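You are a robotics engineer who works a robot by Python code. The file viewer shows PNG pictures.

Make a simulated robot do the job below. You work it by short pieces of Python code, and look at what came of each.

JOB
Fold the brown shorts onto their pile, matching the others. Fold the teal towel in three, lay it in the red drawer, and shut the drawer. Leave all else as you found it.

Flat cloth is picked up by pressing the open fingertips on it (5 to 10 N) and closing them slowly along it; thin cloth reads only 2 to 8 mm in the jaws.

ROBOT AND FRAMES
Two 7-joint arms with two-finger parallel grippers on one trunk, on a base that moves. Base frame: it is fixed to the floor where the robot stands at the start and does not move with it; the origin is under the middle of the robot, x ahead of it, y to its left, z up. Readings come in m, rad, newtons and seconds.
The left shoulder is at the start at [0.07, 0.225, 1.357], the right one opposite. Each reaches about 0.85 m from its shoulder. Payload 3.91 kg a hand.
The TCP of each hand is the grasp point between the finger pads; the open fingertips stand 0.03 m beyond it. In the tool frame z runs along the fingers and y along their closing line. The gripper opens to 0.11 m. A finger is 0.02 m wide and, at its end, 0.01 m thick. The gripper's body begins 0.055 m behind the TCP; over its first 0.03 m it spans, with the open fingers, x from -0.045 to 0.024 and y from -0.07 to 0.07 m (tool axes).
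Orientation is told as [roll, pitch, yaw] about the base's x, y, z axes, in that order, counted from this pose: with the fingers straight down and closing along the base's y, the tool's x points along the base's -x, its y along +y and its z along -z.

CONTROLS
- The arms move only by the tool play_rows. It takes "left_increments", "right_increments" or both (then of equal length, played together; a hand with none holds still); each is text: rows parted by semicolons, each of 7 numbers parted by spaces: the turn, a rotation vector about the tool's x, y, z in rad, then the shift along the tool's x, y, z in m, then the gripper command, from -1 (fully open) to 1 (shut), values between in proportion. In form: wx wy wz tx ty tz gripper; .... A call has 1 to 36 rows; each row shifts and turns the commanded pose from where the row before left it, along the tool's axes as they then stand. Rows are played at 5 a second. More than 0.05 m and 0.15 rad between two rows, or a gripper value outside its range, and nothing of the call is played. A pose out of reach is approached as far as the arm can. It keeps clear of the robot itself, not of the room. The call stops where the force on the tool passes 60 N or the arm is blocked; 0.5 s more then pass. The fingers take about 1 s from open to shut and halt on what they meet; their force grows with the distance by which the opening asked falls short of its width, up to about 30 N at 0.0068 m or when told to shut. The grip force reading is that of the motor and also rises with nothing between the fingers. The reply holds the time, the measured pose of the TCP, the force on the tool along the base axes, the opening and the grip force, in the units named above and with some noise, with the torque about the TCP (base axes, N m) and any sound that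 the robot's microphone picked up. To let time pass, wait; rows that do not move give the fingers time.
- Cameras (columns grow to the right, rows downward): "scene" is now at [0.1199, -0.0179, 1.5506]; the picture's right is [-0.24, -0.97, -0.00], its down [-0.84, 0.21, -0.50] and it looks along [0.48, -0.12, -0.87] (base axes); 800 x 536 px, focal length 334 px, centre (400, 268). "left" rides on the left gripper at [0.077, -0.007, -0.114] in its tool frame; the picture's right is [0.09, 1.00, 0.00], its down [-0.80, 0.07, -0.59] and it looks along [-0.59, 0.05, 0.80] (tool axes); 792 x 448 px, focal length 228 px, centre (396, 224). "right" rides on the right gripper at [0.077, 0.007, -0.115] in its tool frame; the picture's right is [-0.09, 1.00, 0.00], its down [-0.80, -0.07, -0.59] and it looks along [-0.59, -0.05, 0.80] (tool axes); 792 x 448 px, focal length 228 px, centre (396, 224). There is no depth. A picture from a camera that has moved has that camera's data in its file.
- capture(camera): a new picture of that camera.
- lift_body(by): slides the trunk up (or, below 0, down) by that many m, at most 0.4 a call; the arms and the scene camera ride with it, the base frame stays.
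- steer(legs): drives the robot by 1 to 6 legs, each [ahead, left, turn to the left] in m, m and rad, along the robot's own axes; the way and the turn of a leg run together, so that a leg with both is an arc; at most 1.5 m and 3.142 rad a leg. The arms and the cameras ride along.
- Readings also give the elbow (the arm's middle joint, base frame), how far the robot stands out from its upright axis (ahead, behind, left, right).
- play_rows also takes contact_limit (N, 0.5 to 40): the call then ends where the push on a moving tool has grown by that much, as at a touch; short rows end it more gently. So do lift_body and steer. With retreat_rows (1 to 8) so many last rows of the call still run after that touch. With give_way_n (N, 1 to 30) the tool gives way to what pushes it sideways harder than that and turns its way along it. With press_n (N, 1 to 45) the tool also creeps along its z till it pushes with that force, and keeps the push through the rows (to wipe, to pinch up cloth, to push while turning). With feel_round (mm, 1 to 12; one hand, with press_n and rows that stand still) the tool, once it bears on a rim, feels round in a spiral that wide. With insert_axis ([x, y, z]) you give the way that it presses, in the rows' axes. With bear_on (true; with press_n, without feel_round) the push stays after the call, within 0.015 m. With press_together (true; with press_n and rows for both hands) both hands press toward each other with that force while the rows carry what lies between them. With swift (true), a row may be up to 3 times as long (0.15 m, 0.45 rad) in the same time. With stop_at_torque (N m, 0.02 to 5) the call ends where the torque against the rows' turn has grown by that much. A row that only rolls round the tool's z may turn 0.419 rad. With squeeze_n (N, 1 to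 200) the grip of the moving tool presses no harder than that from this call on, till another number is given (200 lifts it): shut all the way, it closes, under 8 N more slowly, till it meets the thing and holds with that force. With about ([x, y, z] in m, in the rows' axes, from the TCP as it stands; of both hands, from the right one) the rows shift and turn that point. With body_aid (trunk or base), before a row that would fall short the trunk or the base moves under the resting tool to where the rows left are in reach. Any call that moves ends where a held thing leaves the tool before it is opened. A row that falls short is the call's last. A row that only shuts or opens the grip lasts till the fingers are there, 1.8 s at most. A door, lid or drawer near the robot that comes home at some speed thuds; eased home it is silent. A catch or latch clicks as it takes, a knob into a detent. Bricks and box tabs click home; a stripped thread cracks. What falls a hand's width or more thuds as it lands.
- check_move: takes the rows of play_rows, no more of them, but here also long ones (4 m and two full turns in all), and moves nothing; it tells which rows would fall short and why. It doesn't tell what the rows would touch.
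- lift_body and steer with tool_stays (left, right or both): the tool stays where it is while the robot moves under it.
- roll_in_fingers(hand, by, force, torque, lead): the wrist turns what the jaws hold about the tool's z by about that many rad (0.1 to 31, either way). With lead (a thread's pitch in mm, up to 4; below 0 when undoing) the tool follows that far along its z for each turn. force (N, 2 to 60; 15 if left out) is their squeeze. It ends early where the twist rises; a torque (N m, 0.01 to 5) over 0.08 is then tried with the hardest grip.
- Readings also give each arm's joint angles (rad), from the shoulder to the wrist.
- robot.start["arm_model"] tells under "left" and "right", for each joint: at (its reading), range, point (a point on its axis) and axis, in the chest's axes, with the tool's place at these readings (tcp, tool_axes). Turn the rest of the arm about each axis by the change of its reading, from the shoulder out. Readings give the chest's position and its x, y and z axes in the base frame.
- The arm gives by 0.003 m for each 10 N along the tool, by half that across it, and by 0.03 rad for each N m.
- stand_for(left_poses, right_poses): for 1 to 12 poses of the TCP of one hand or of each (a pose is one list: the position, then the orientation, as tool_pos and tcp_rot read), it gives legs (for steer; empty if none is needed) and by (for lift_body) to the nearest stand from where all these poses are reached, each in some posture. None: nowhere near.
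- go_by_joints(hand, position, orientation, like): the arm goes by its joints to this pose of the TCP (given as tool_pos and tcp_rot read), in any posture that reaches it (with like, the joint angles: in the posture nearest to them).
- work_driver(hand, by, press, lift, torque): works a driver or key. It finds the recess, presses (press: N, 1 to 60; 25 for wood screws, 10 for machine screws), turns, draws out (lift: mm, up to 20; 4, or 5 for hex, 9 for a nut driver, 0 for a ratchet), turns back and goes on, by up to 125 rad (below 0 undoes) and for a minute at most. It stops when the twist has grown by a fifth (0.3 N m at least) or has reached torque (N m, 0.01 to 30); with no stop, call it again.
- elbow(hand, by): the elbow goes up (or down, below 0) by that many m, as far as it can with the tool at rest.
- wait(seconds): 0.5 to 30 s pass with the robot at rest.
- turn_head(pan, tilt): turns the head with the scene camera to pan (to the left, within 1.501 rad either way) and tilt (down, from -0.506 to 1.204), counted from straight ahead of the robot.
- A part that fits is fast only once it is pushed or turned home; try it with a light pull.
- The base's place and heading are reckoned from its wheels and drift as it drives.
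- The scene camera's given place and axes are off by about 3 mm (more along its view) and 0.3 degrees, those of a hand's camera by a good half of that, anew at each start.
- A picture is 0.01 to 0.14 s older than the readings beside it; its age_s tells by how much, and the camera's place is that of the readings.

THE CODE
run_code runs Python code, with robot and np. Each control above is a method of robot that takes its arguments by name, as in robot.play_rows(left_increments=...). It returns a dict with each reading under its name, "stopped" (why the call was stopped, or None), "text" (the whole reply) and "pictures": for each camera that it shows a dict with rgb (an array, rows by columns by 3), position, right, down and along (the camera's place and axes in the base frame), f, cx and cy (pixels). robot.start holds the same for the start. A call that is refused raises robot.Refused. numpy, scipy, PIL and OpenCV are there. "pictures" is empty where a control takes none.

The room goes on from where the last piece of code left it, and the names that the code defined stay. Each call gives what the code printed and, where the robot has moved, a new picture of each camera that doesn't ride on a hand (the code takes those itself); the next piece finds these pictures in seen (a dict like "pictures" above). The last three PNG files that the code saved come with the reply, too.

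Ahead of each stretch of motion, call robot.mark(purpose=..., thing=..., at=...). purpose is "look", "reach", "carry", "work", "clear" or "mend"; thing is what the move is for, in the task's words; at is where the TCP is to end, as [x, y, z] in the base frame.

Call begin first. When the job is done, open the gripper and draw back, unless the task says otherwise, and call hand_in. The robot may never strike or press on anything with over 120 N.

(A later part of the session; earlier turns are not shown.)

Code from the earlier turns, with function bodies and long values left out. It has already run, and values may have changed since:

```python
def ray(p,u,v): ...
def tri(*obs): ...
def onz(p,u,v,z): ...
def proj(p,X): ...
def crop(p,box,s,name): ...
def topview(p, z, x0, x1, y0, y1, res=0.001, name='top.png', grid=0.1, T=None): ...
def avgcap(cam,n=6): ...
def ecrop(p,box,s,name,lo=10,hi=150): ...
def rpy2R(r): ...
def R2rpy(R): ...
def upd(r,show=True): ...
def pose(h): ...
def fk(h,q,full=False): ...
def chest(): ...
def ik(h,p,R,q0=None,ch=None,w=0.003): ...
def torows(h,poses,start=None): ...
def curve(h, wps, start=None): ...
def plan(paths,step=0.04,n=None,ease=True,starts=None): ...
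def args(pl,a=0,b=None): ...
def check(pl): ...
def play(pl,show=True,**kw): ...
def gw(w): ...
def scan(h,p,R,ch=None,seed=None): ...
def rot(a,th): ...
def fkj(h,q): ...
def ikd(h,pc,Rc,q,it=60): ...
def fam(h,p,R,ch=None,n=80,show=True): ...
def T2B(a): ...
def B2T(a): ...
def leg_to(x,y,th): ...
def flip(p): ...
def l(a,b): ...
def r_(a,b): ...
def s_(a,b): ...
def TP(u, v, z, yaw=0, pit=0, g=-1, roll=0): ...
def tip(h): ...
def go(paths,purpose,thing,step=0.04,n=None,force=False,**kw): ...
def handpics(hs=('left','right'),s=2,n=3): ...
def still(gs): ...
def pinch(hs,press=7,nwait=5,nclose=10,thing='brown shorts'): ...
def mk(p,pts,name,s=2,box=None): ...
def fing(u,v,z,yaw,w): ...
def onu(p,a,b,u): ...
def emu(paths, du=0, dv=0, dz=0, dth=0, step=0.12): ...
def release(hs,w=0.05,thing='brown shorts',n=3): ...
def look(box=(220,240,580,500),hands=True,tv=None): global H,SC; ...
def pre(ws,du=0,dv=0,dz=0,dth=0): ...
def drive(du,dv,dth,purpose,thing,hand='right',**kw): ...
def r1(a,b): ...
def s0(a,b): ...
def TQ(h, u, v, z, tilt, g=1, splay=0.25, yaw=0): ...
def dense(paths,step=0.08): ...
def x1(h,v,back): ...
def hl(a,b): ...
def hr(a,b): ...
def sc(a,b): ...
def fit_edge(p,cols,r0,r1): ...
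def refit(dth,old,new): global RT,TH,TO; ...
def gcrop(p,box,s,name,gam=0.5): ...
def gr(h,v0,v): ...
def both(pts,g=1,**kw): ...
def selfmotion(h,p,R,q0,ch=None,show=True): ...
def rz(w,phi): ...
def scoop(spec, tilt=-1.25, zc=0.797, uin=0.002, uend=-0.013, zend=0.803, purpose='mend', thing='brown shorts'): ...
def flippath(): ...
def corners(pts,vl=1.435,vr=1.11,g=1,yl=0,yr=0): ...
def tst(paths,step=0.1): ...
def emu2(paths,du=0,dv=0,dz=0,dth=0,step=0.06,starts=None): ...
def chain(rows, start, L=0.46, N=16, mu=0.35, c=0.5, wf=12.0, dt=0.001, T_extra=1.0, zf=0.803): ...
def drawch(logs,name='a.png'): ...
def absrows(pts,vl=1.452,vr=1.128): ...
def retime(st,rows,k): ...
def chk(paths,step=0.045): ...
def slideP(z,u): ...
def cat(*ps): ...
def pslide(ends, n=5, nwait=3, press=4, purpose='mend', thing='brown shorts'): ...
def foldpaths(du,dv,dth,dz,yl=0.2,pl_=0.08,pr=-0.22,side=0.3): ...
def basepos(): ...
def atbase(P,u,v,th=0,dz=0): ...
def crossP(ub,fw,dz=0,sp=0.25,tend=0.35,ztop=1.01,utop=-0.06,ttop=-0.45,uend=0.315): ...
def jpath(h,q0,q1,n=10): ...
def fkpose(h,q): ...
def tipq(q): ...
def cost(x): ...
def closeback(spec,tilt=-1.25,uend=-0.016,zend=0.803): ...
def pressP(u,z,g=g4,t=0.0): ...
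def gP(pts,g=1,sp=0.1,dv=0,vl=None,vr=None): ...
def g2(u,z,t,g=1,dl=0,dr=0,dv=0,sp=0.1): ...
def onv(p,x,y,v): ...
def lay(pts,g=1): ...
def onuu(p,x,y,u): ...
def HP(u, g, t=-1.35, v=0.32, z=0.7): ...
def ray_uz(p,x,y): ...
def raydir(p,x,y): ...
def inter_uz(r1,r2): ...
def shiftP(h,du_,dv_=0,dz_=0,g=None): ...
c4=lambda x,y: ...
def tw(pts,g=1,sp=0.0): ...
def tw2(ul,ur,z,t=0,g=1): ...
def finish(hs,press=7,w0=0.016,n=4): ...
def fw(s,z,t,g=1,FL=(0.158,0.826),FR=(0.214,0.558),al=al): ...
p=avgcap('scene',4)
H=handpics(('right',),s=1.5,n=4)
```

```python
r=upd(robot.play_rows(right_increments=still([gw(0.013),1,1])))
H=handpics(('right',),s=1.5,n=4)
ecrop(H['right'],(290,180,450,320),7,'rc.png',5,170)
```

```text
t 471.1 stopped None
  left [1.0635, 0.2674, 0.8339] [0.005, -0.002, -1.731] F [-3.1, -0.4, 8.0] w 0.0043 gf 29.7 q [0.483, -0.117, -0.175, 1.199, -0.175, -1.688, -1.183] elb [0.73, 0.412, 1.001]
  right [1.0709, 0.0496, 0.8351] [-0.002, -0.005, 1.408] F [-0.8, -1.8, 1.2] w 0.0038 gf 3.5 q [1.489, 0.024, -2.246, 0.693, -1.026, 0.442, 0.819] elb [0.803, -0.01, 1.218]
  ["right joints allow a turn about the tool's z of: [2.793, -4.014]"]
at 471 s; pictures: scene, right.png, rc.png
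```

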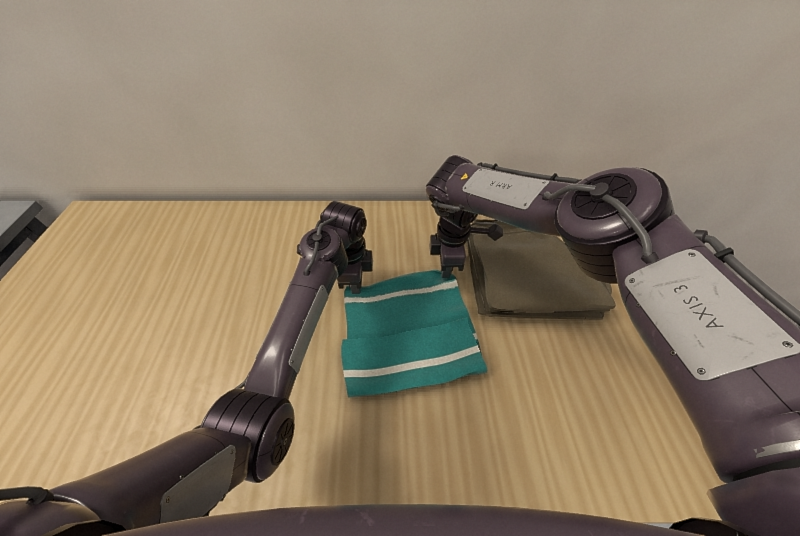

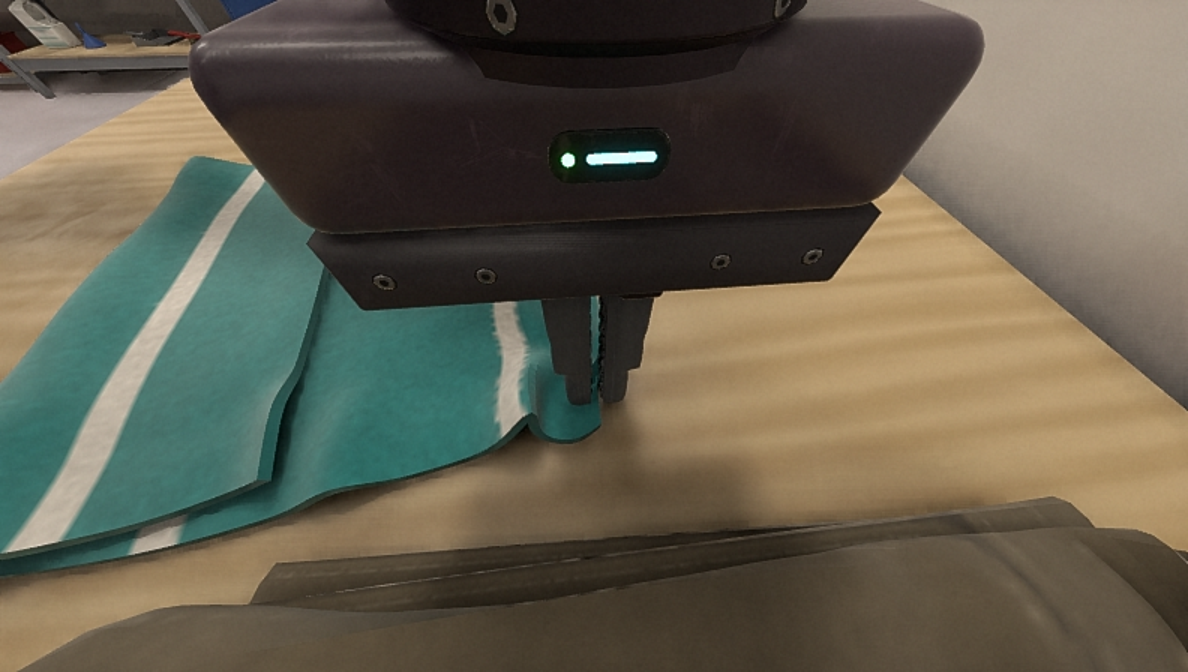

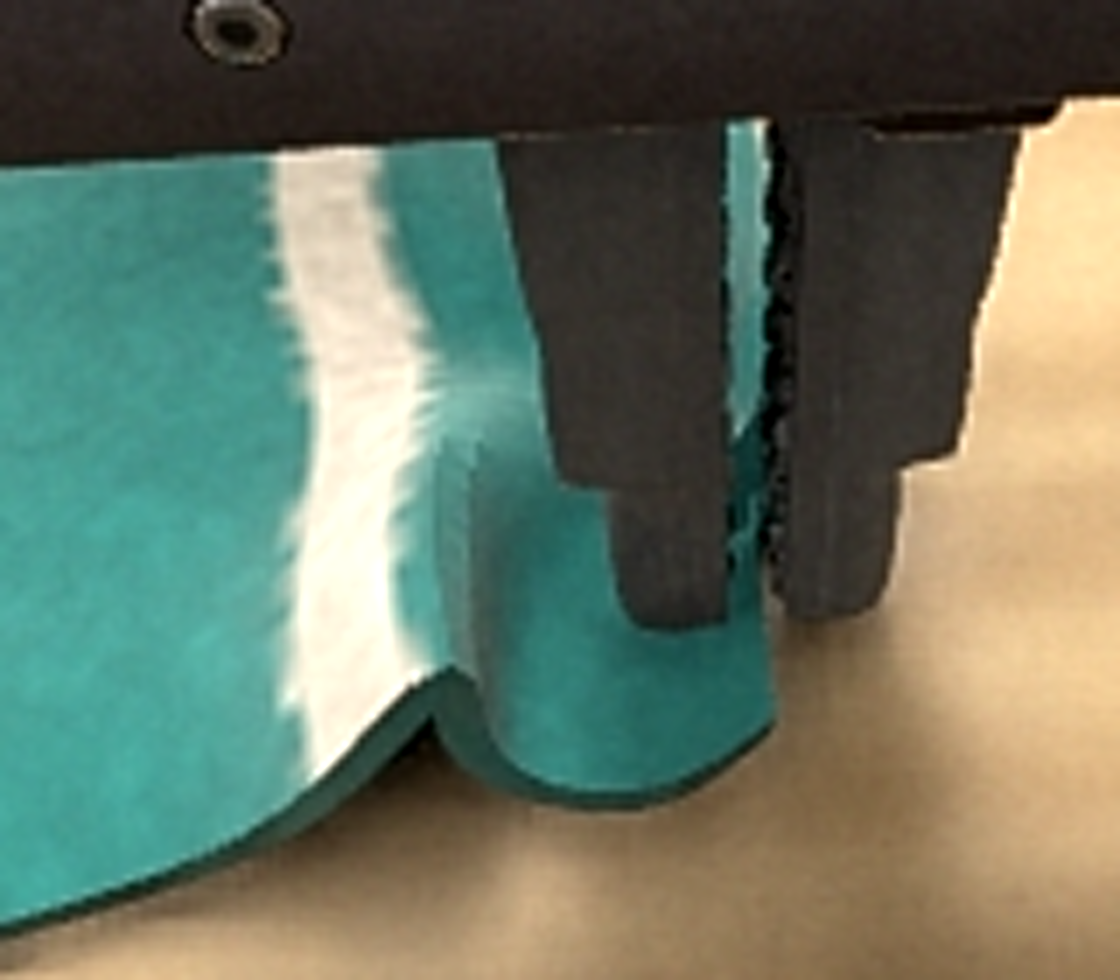

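```python
P={'left':[TQ('left',0.432,0.83,0.835,-0.1,1,splay=0.0,yaw=0.1)],'right':[TQ('right',0.478,0.614,0.835,-0.1,1,splay=0.0,yaw=0.1)]}
r=go(P,'work','teal towel',step=0.015)
H=handpics(s=1.5,n=4)
ecrop(H['right'],(290,180,450,320),7,'rc.png',5,170)
```

```text
CHECK 6 rows: every row is in reach
t 472.8 stopped None
  left [1.0585, 0.2719, 0.8606] [0.093, 0.0, -1.635] F [-2.2, -0.6, -0.7] w 0.0043 gf 29.7 q [0.417, -0.086, -0.22, 1.381, -0.136, -1.712, -1.098] elb [0.714, 0.423, 0.989]
  right [1.0681, 0.0496, 0.8602] [-0.098, 0.005, 1.51] F [-0.9, 0.6, -1.0] w 0.0038 gf 3.6 q [1.573, 0.175, -2.136, 0.976, -1.018, 0.229, 0.787] elb [0.796, -0.053, 1.244]
  ["left joints allow a turn about the tool's z of: [2.967, -1.047]", "right joints allow a turn about the tool's z of: [2.618, -4.014]"]
at 473 s; pictures: scene, left.png, right.png, rc.png
```

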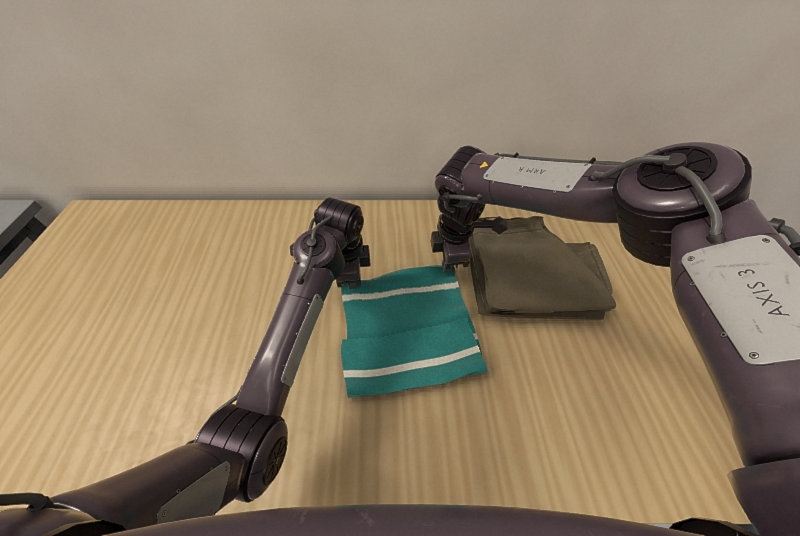

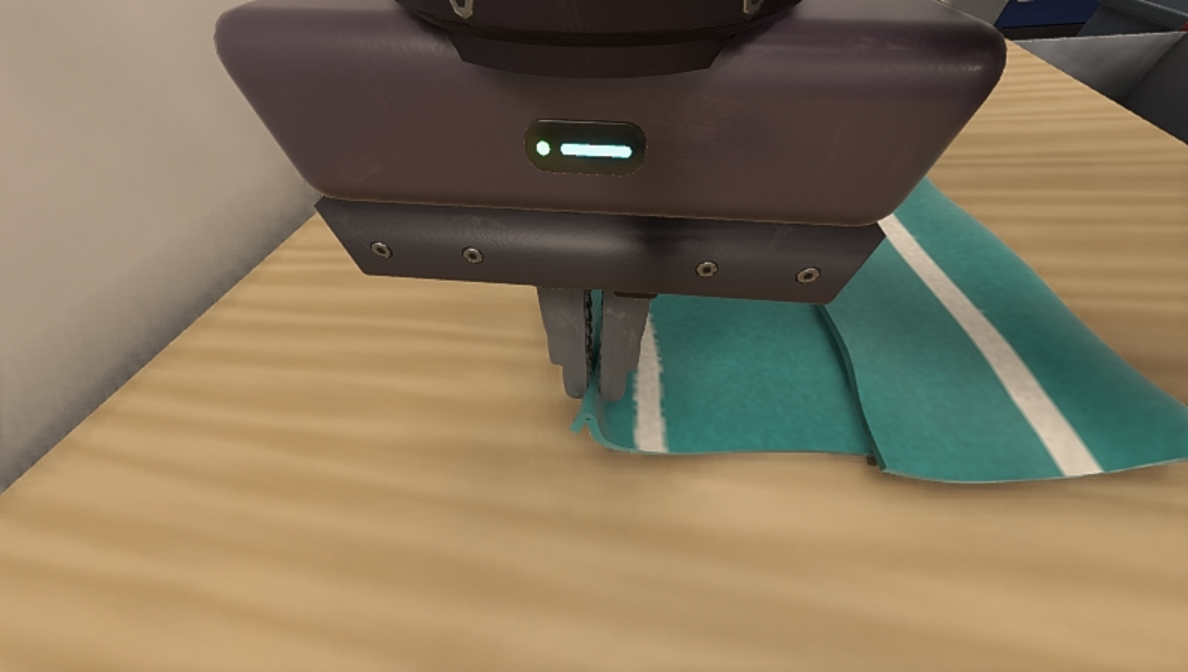

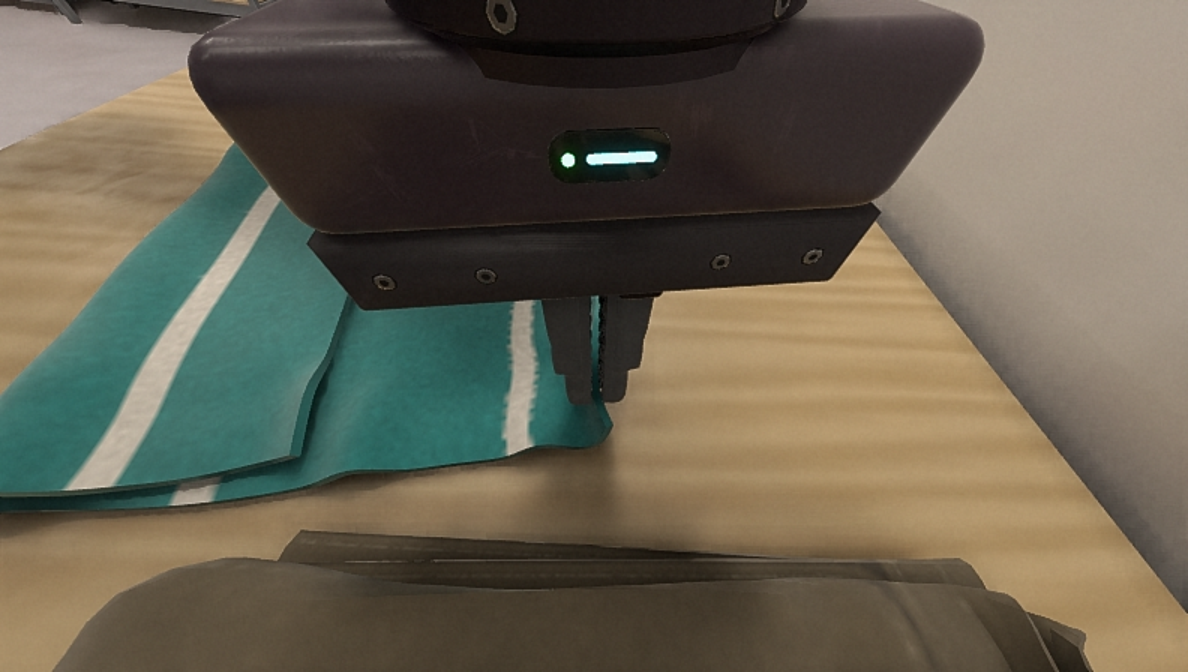

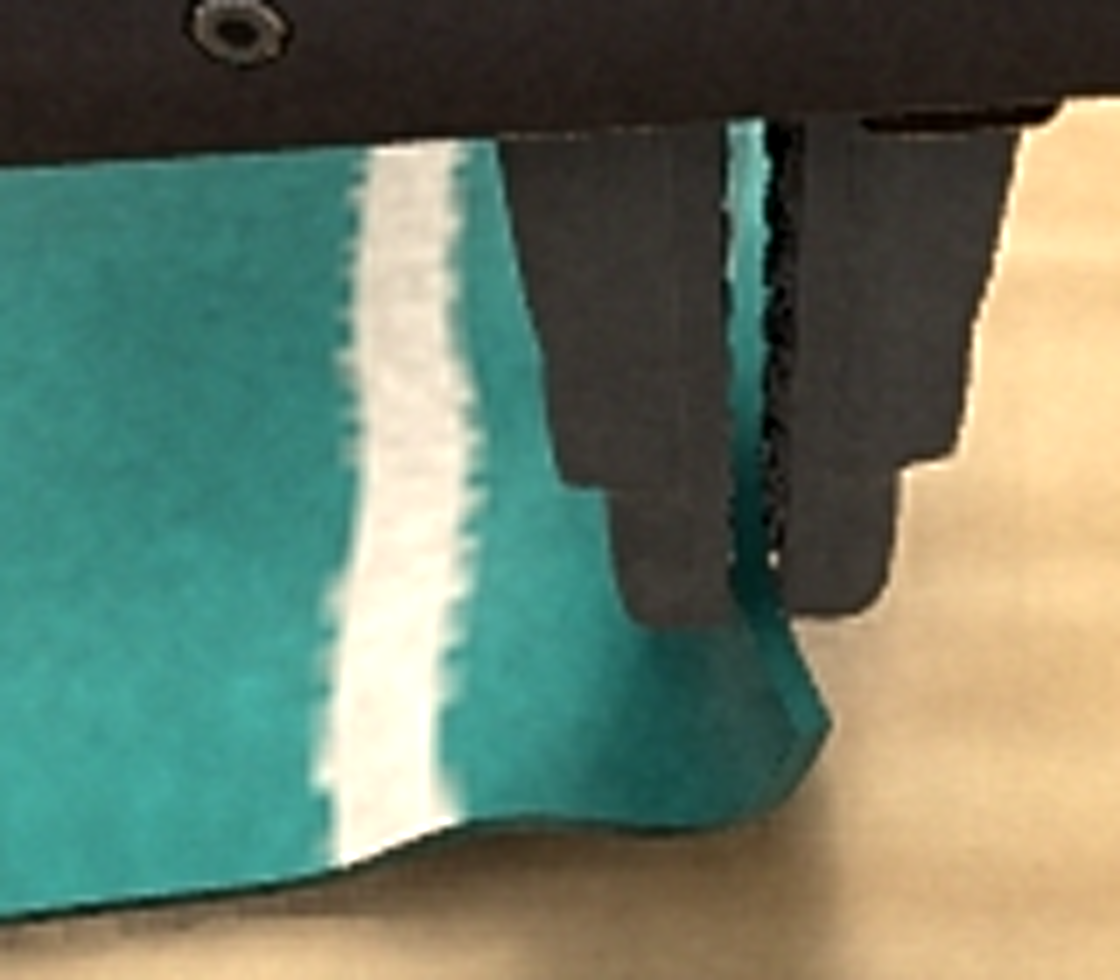

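```python
al=0.155
def fw(sl,sr,zl,zr,t,g=1,c0=(0.213,0.6905),off=0.0):
    e=np.array([np.cos(al),np.sin(al)]);n=np.array([-np.sin(al),np.cos(al)]);c=np.array(c0)+off*n
    return {'left':[TQ('left',*(c+e*sl+0.11*n),zl,t,g,splay=0.0,yaw=al)],'right':[TQ('right',*(c+e*sr-0.11*n),zr,t,g,splay=0.0,yaw=al)]}
F=cat(fw(0.195,0.205,0.872,0.88,-0.3,off=-0.003),fw(0.145,0.142,0.90,0.915,-0.5),fw(0.092,0.078,0.872,0.878,-0.62),fw(0.05,0.026,0.83,0.83,-0.7))
print(chk(F,0.025))
r=go(F,'work','teal towel',step=0.025)
print(tip('left'),tip('right'))
H=handpics(s=1.5)
p=avgcap('scene',4)
topview(p,0.81,0.05,0.5,0.5,0.95,res=0.0005,name='top.png',grid=0.05,T=T2B);
```

```text
(14, 'every row is in reach')
CHECK 14 rows: every row is in reach
t 476.1 stopped None
  left [0.8534, 0.2773, 0.8519] [0.698, 0.002, -1.574] F [-1.3, 1.3, 1.1] w 0.0041 gf 29.9 q [0.794, 0.707, -1.74, 2.142, -0.047, -1.536, 0.3] elb [0.779, 0.625, 1.084]
  right [0.8272, 0.0579, 0.8528] [-0.698, 0.0, 1.566] F [0.1, 0.5, 0.2] w 0.0038 gf 2.9 q [1.47, 0.89, -2.447, 2.258, 0.061, -1.065, 0.326] elb [0.664, -0.223, 1.22]
  ["left joints allow a turn about the tool's z of: [4.189, -3.665]", "right joints allow a turn about the tool's z of: [4.887, -3.491]"]
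[0.24493353 0.80610727 0.82891617] [0.25431332 0.5852714  0.82981613]
at 476 s; pictures: scene, left.png, right.png, top.png
```

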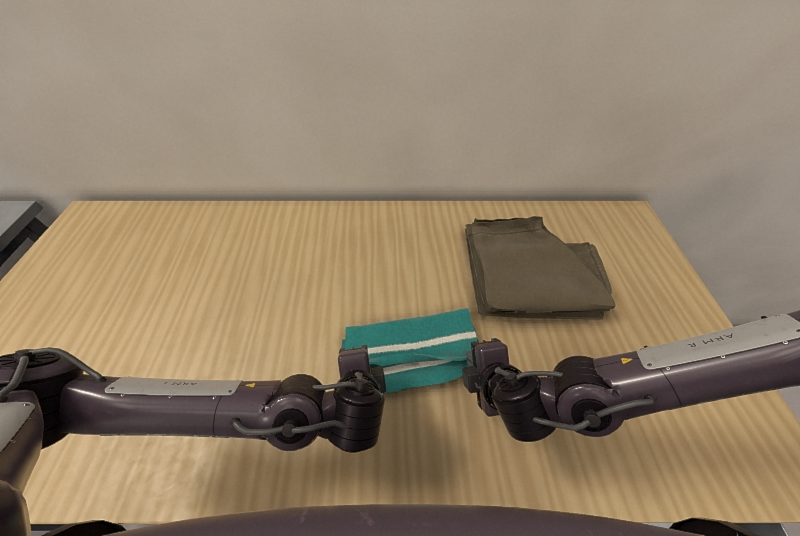

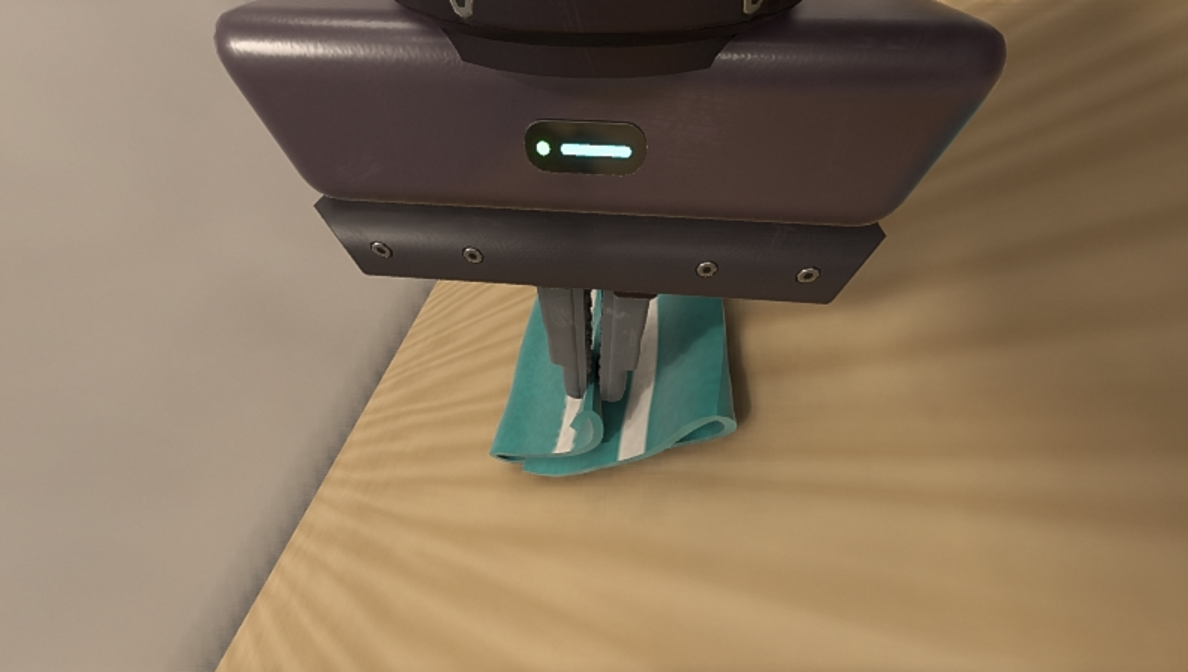

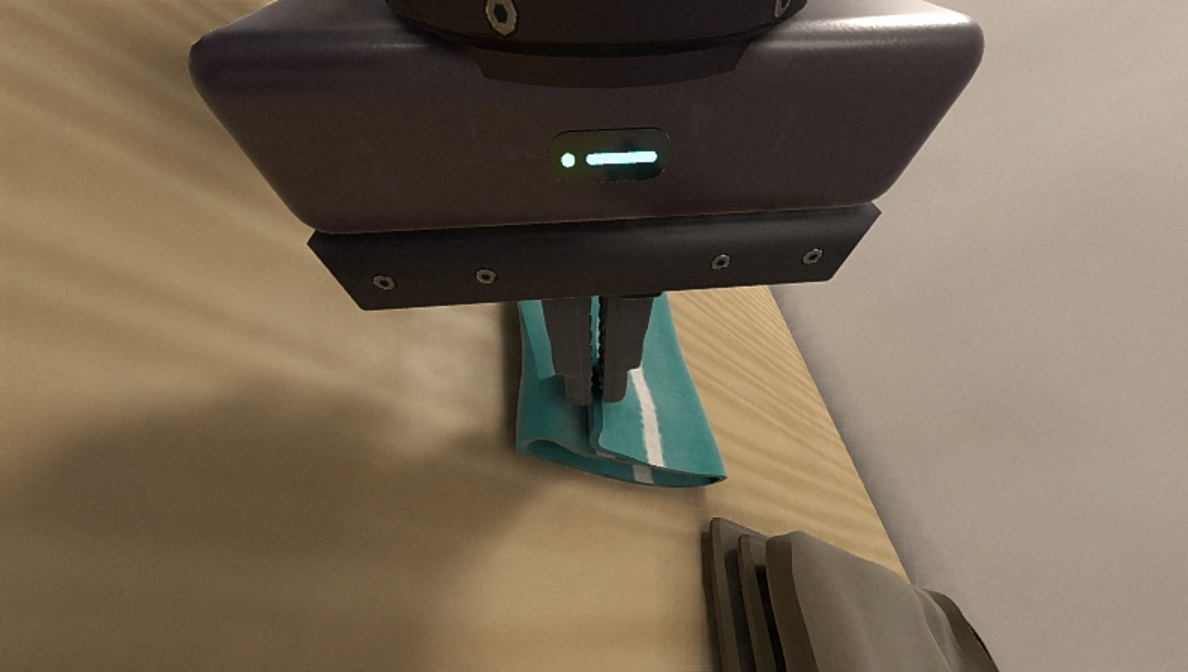

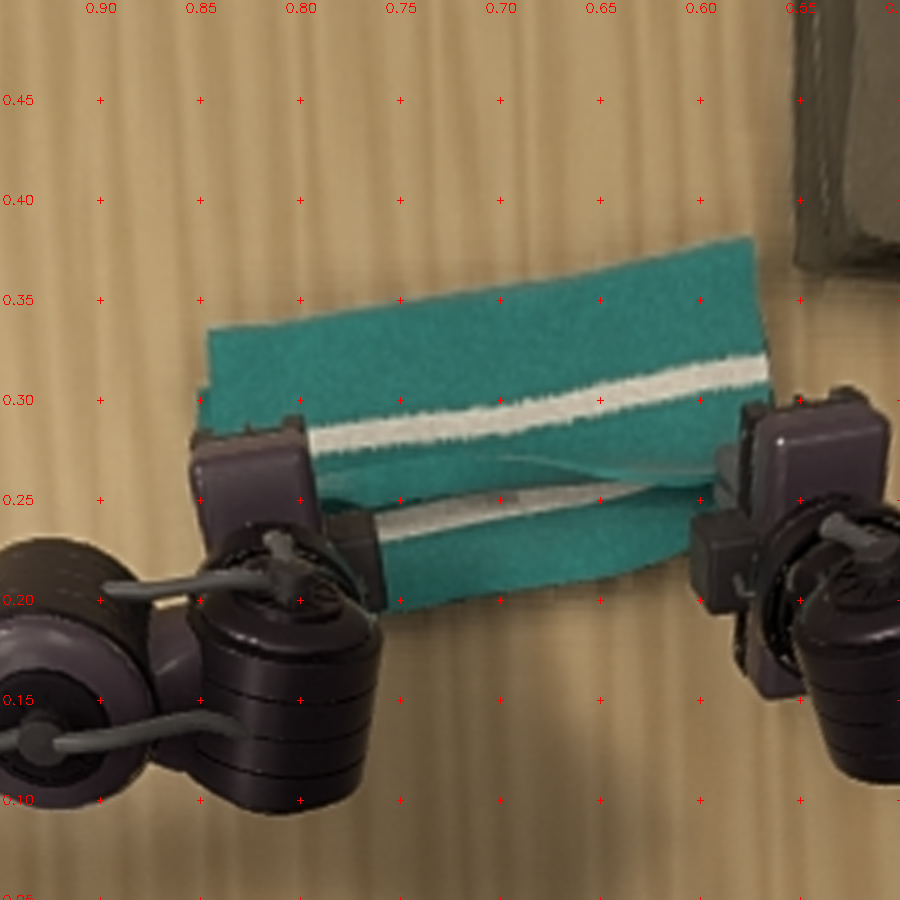

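```python
A=fw(0.037,0.014,0.829,0.83,-0.85)
print(chk(A,0.02))
g2=gw(0.022)
B=cat(fw(0.02,0.0,0.838,0.84,-0.75,g2),fw(-0.005,-0.02,0.85,0.855,-0.55,g2),fw(0.0,-0.01,0.90,0.90,-0.35,gw(0.04)))
print(chk(cat(A,B),0.02))
```

```text
(5, 'every row is in reach')
(13, 'every row is in reach')
at 476 s; pictures: scene
```

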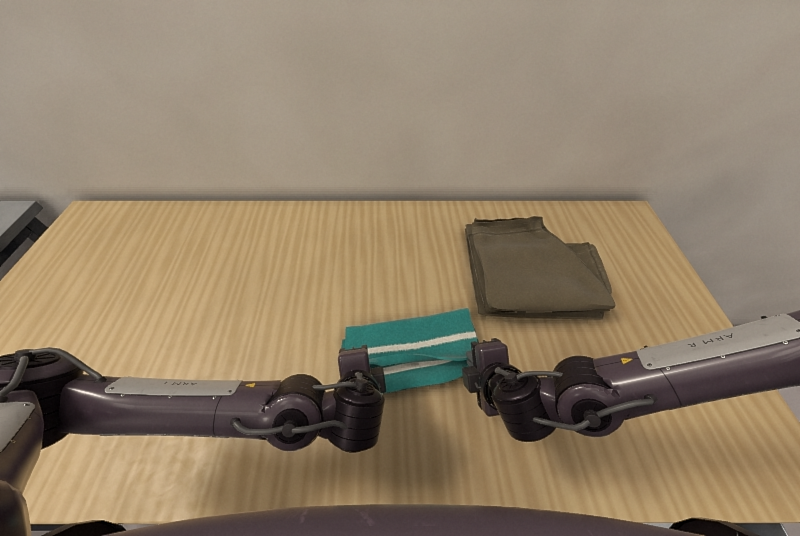

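```python
A=fw(0.037,0.014,0.831,0.833,-0.85)
r=go(A,'work','teal towel',step=0.02,show=False)
release(['left','right'],0.02,thing='teal towel',n=2)
g2=gw(0.02)
B=cat(fw(0.015,-0.005,0.835,0.842,-0.75,g2),fw(-0.012,-0.025,0.842,0.855,-0.6,g2))
r=go(B,'clear','teal towel',step=0.02)
H=handpics(s=1.5)
p=avgcap('scene',4)
topview(p,0.81,0.05,0.5,0.5,0.95,res=0.0005,name='top.png',grid=0.05,T=T2B);
```

```text
CHECK 5 rows: every row is in reach
[('left', 0.02), ('right', 0.0197)] None
CHECK 7 rows: every row is in reach
t 482.0 stopped None
  left [0.7944, 0.2779, 0.8662] [0.602, 0.005, -1.576] F [-1.7, 0.8, 0.7] w 0.02 gf 0.1 q [0.693, 0.709, -1.728, 2.265, 0.038, -1.648, 0.213] elb [0.762, 0.628, 1.068]
  right [0.7794, 0.0585, 0.8801] [-0.597, -0.007, 1.559] F [0.0, -0.1, 0.0] w 0.0197 gf 0.1 q [1.014, 1.185, -1.89, 2.431, -0.255, -1.107, 0.234] elb [0.569, -0.253, 1.181]
  ["left joints allow a turn about the tool's z of: [3.84, -3.491]", "right joints allow a turn about the tool's z of: [4.538, -4.014]"]
at 482 s; pictures: scene, left.png, right.png, top.png
```

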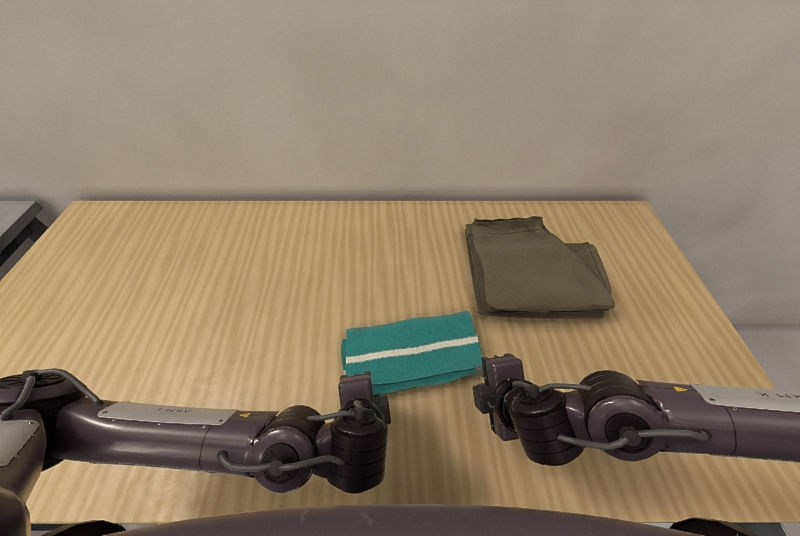

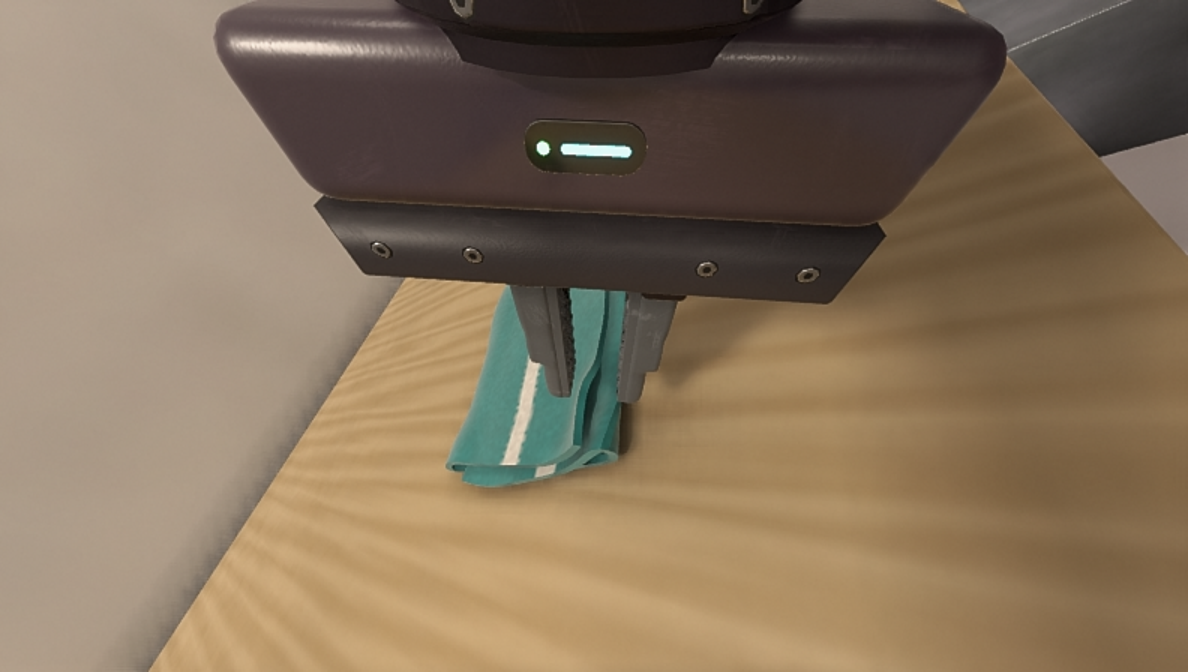

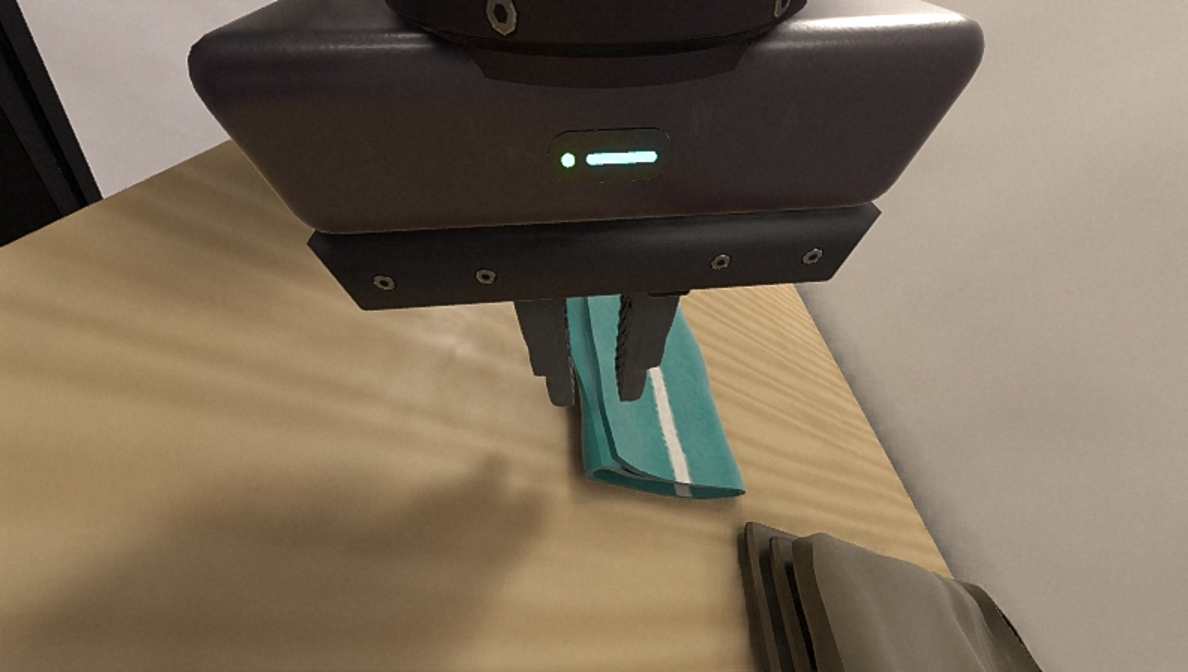

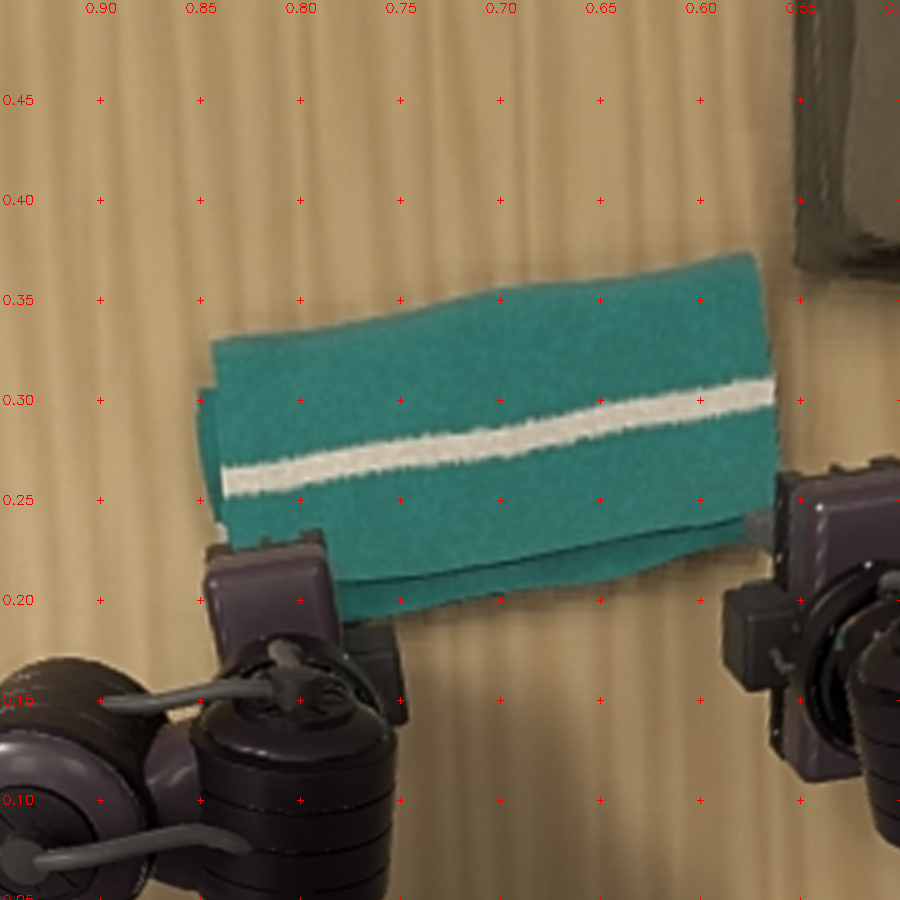

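```python
p=avgcap('scene',10)
ecrop(p,(450,200,630,330),7,'sh.png',10,160)
H=handpics(s=1.5,n=8)
ecrop(H['right'],(460,310,760,448),5,'rc.png',5,170)
ecrop(H['left'],(280,220,440,340),7,'lc.png',5,200)
```

```text
at 482 s; pictures: right.png, rc.png, lc.png
```

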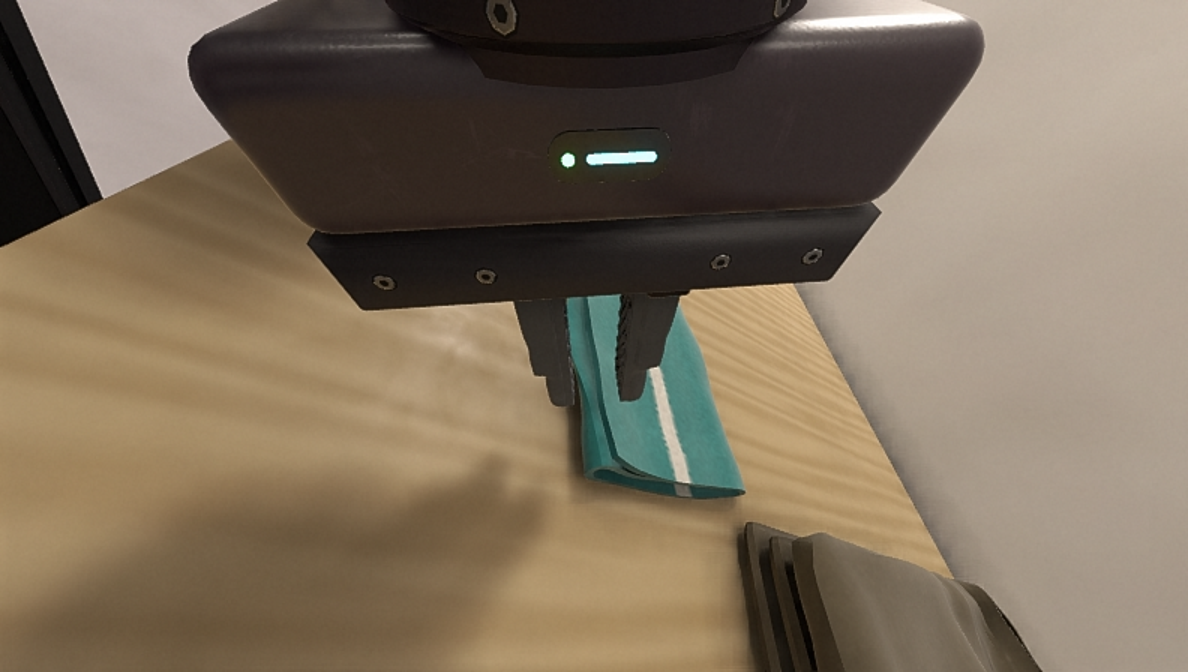

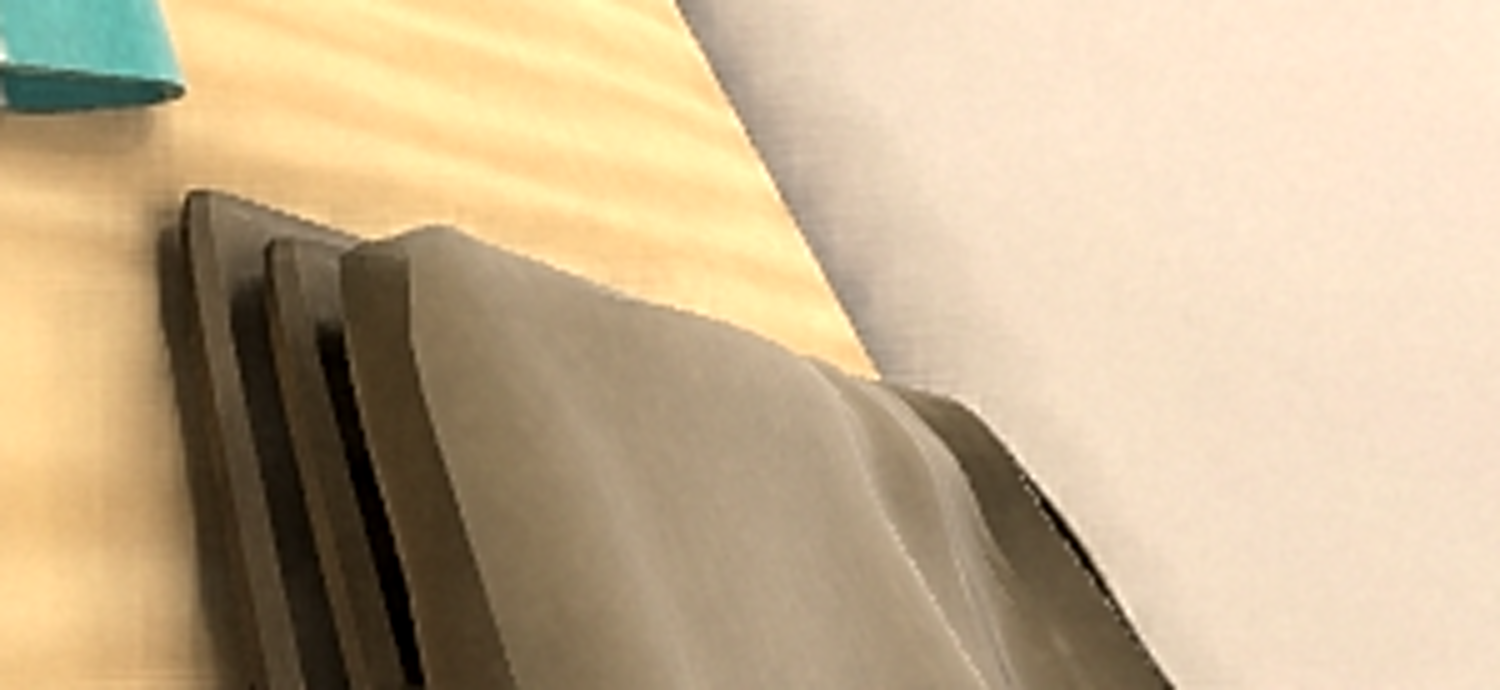

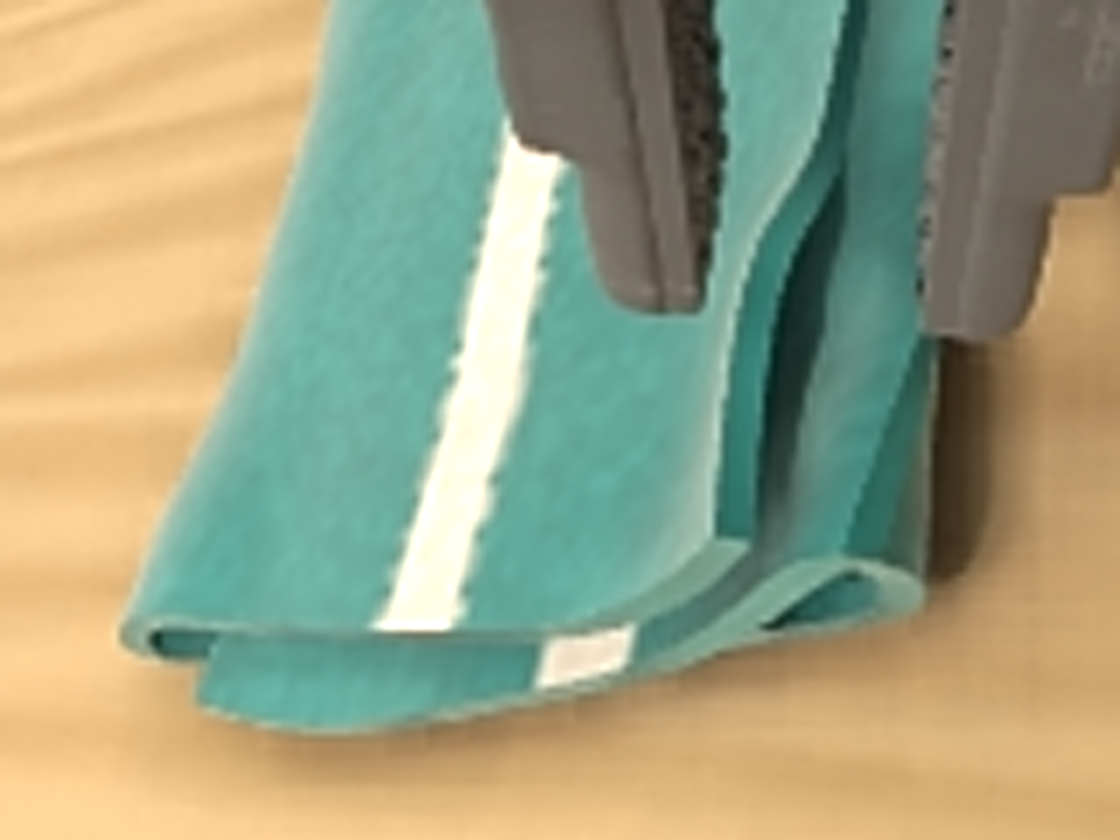

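```python
ecrop(p,(450,200,630,330),7,'sh.png',10,160)
topview(p,0.85,0.3,0.75,0.2,0.62,res=0.0005,name='top.png',grid=0.05,T=T2B);
import os;print(sorted(os.listdir('.')))
```

```text
['.link', '.mark', '.new', '.shown', 'a.png', 'b.png', 'c.png', 'l3.png', 'lc.png', 'left.png', 'now.json', 'pics', 'printed.txt', 'r1.png', 'r3.png', 'rc.png', 'right.png', 'scene.png', 'scene2.png', 'sh.png', 'top.png', 'top0.png', 'tw.png']
at 482 s; pictures: sh.png, top.png
```

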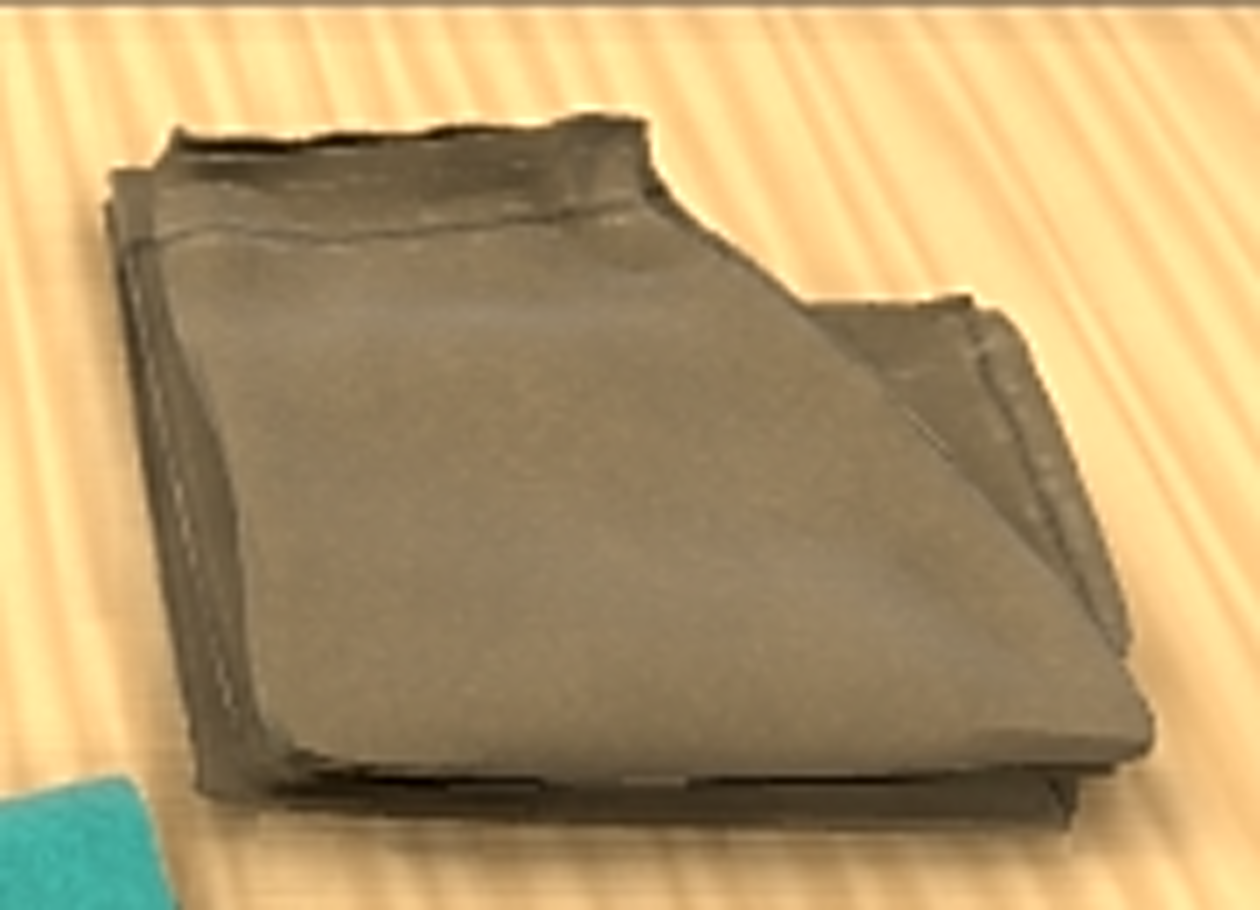

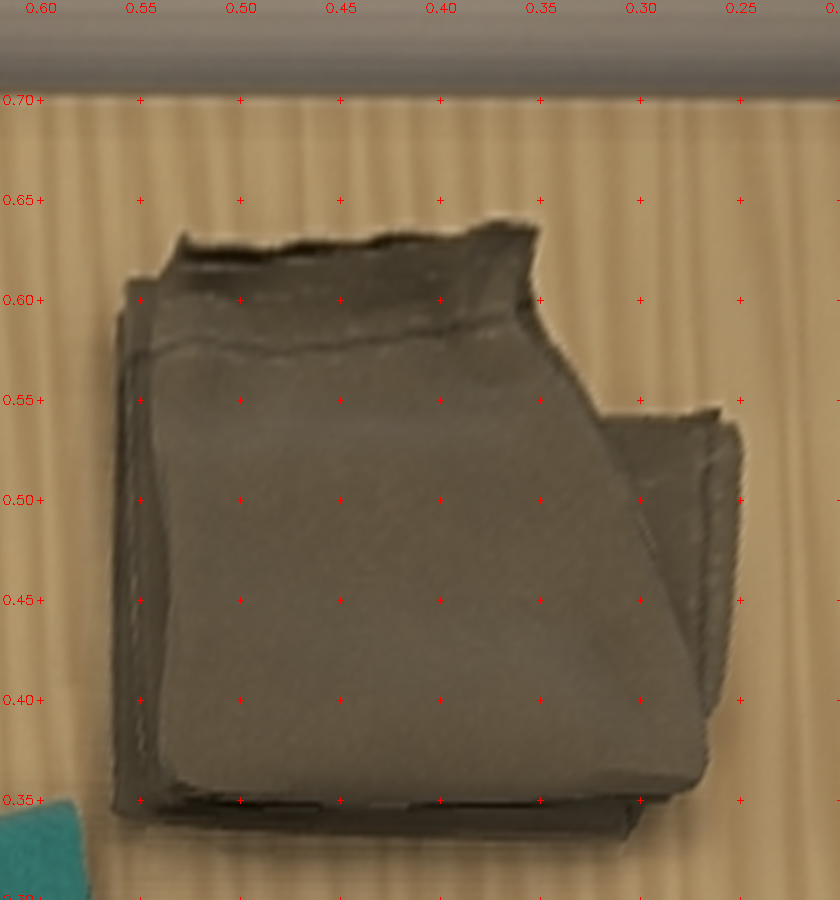

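```python
R_=H['right']
def sc(x,y): return (p,450+x/7,200+y/7)
def rc(x,y): return (R_,460+x/5,310+y/5)
for n,a,b in [('waist corner',sc(178,128),rc(968,402)),('pile bottom corner',sc(197,775),rc(195,192)),('top fold corner',sc(275,730),rc(430,228))]:
    x,e=tri(a,b);print(n,B2T(x).round(3),e)
ecrop(R_,(560,350,760,448),7,'rc.png',5,150)
```

```text
waist corner [0.624 0.533 0.854] [0.0039, 0.0039]
pile bottom corner [0.372 0.553 0.809] [0.0024, 0.0024]
top fold corner [0.36  0.539 0.859] [0.0001, 0.0001]
at 482 s; pictures: rc.png
```

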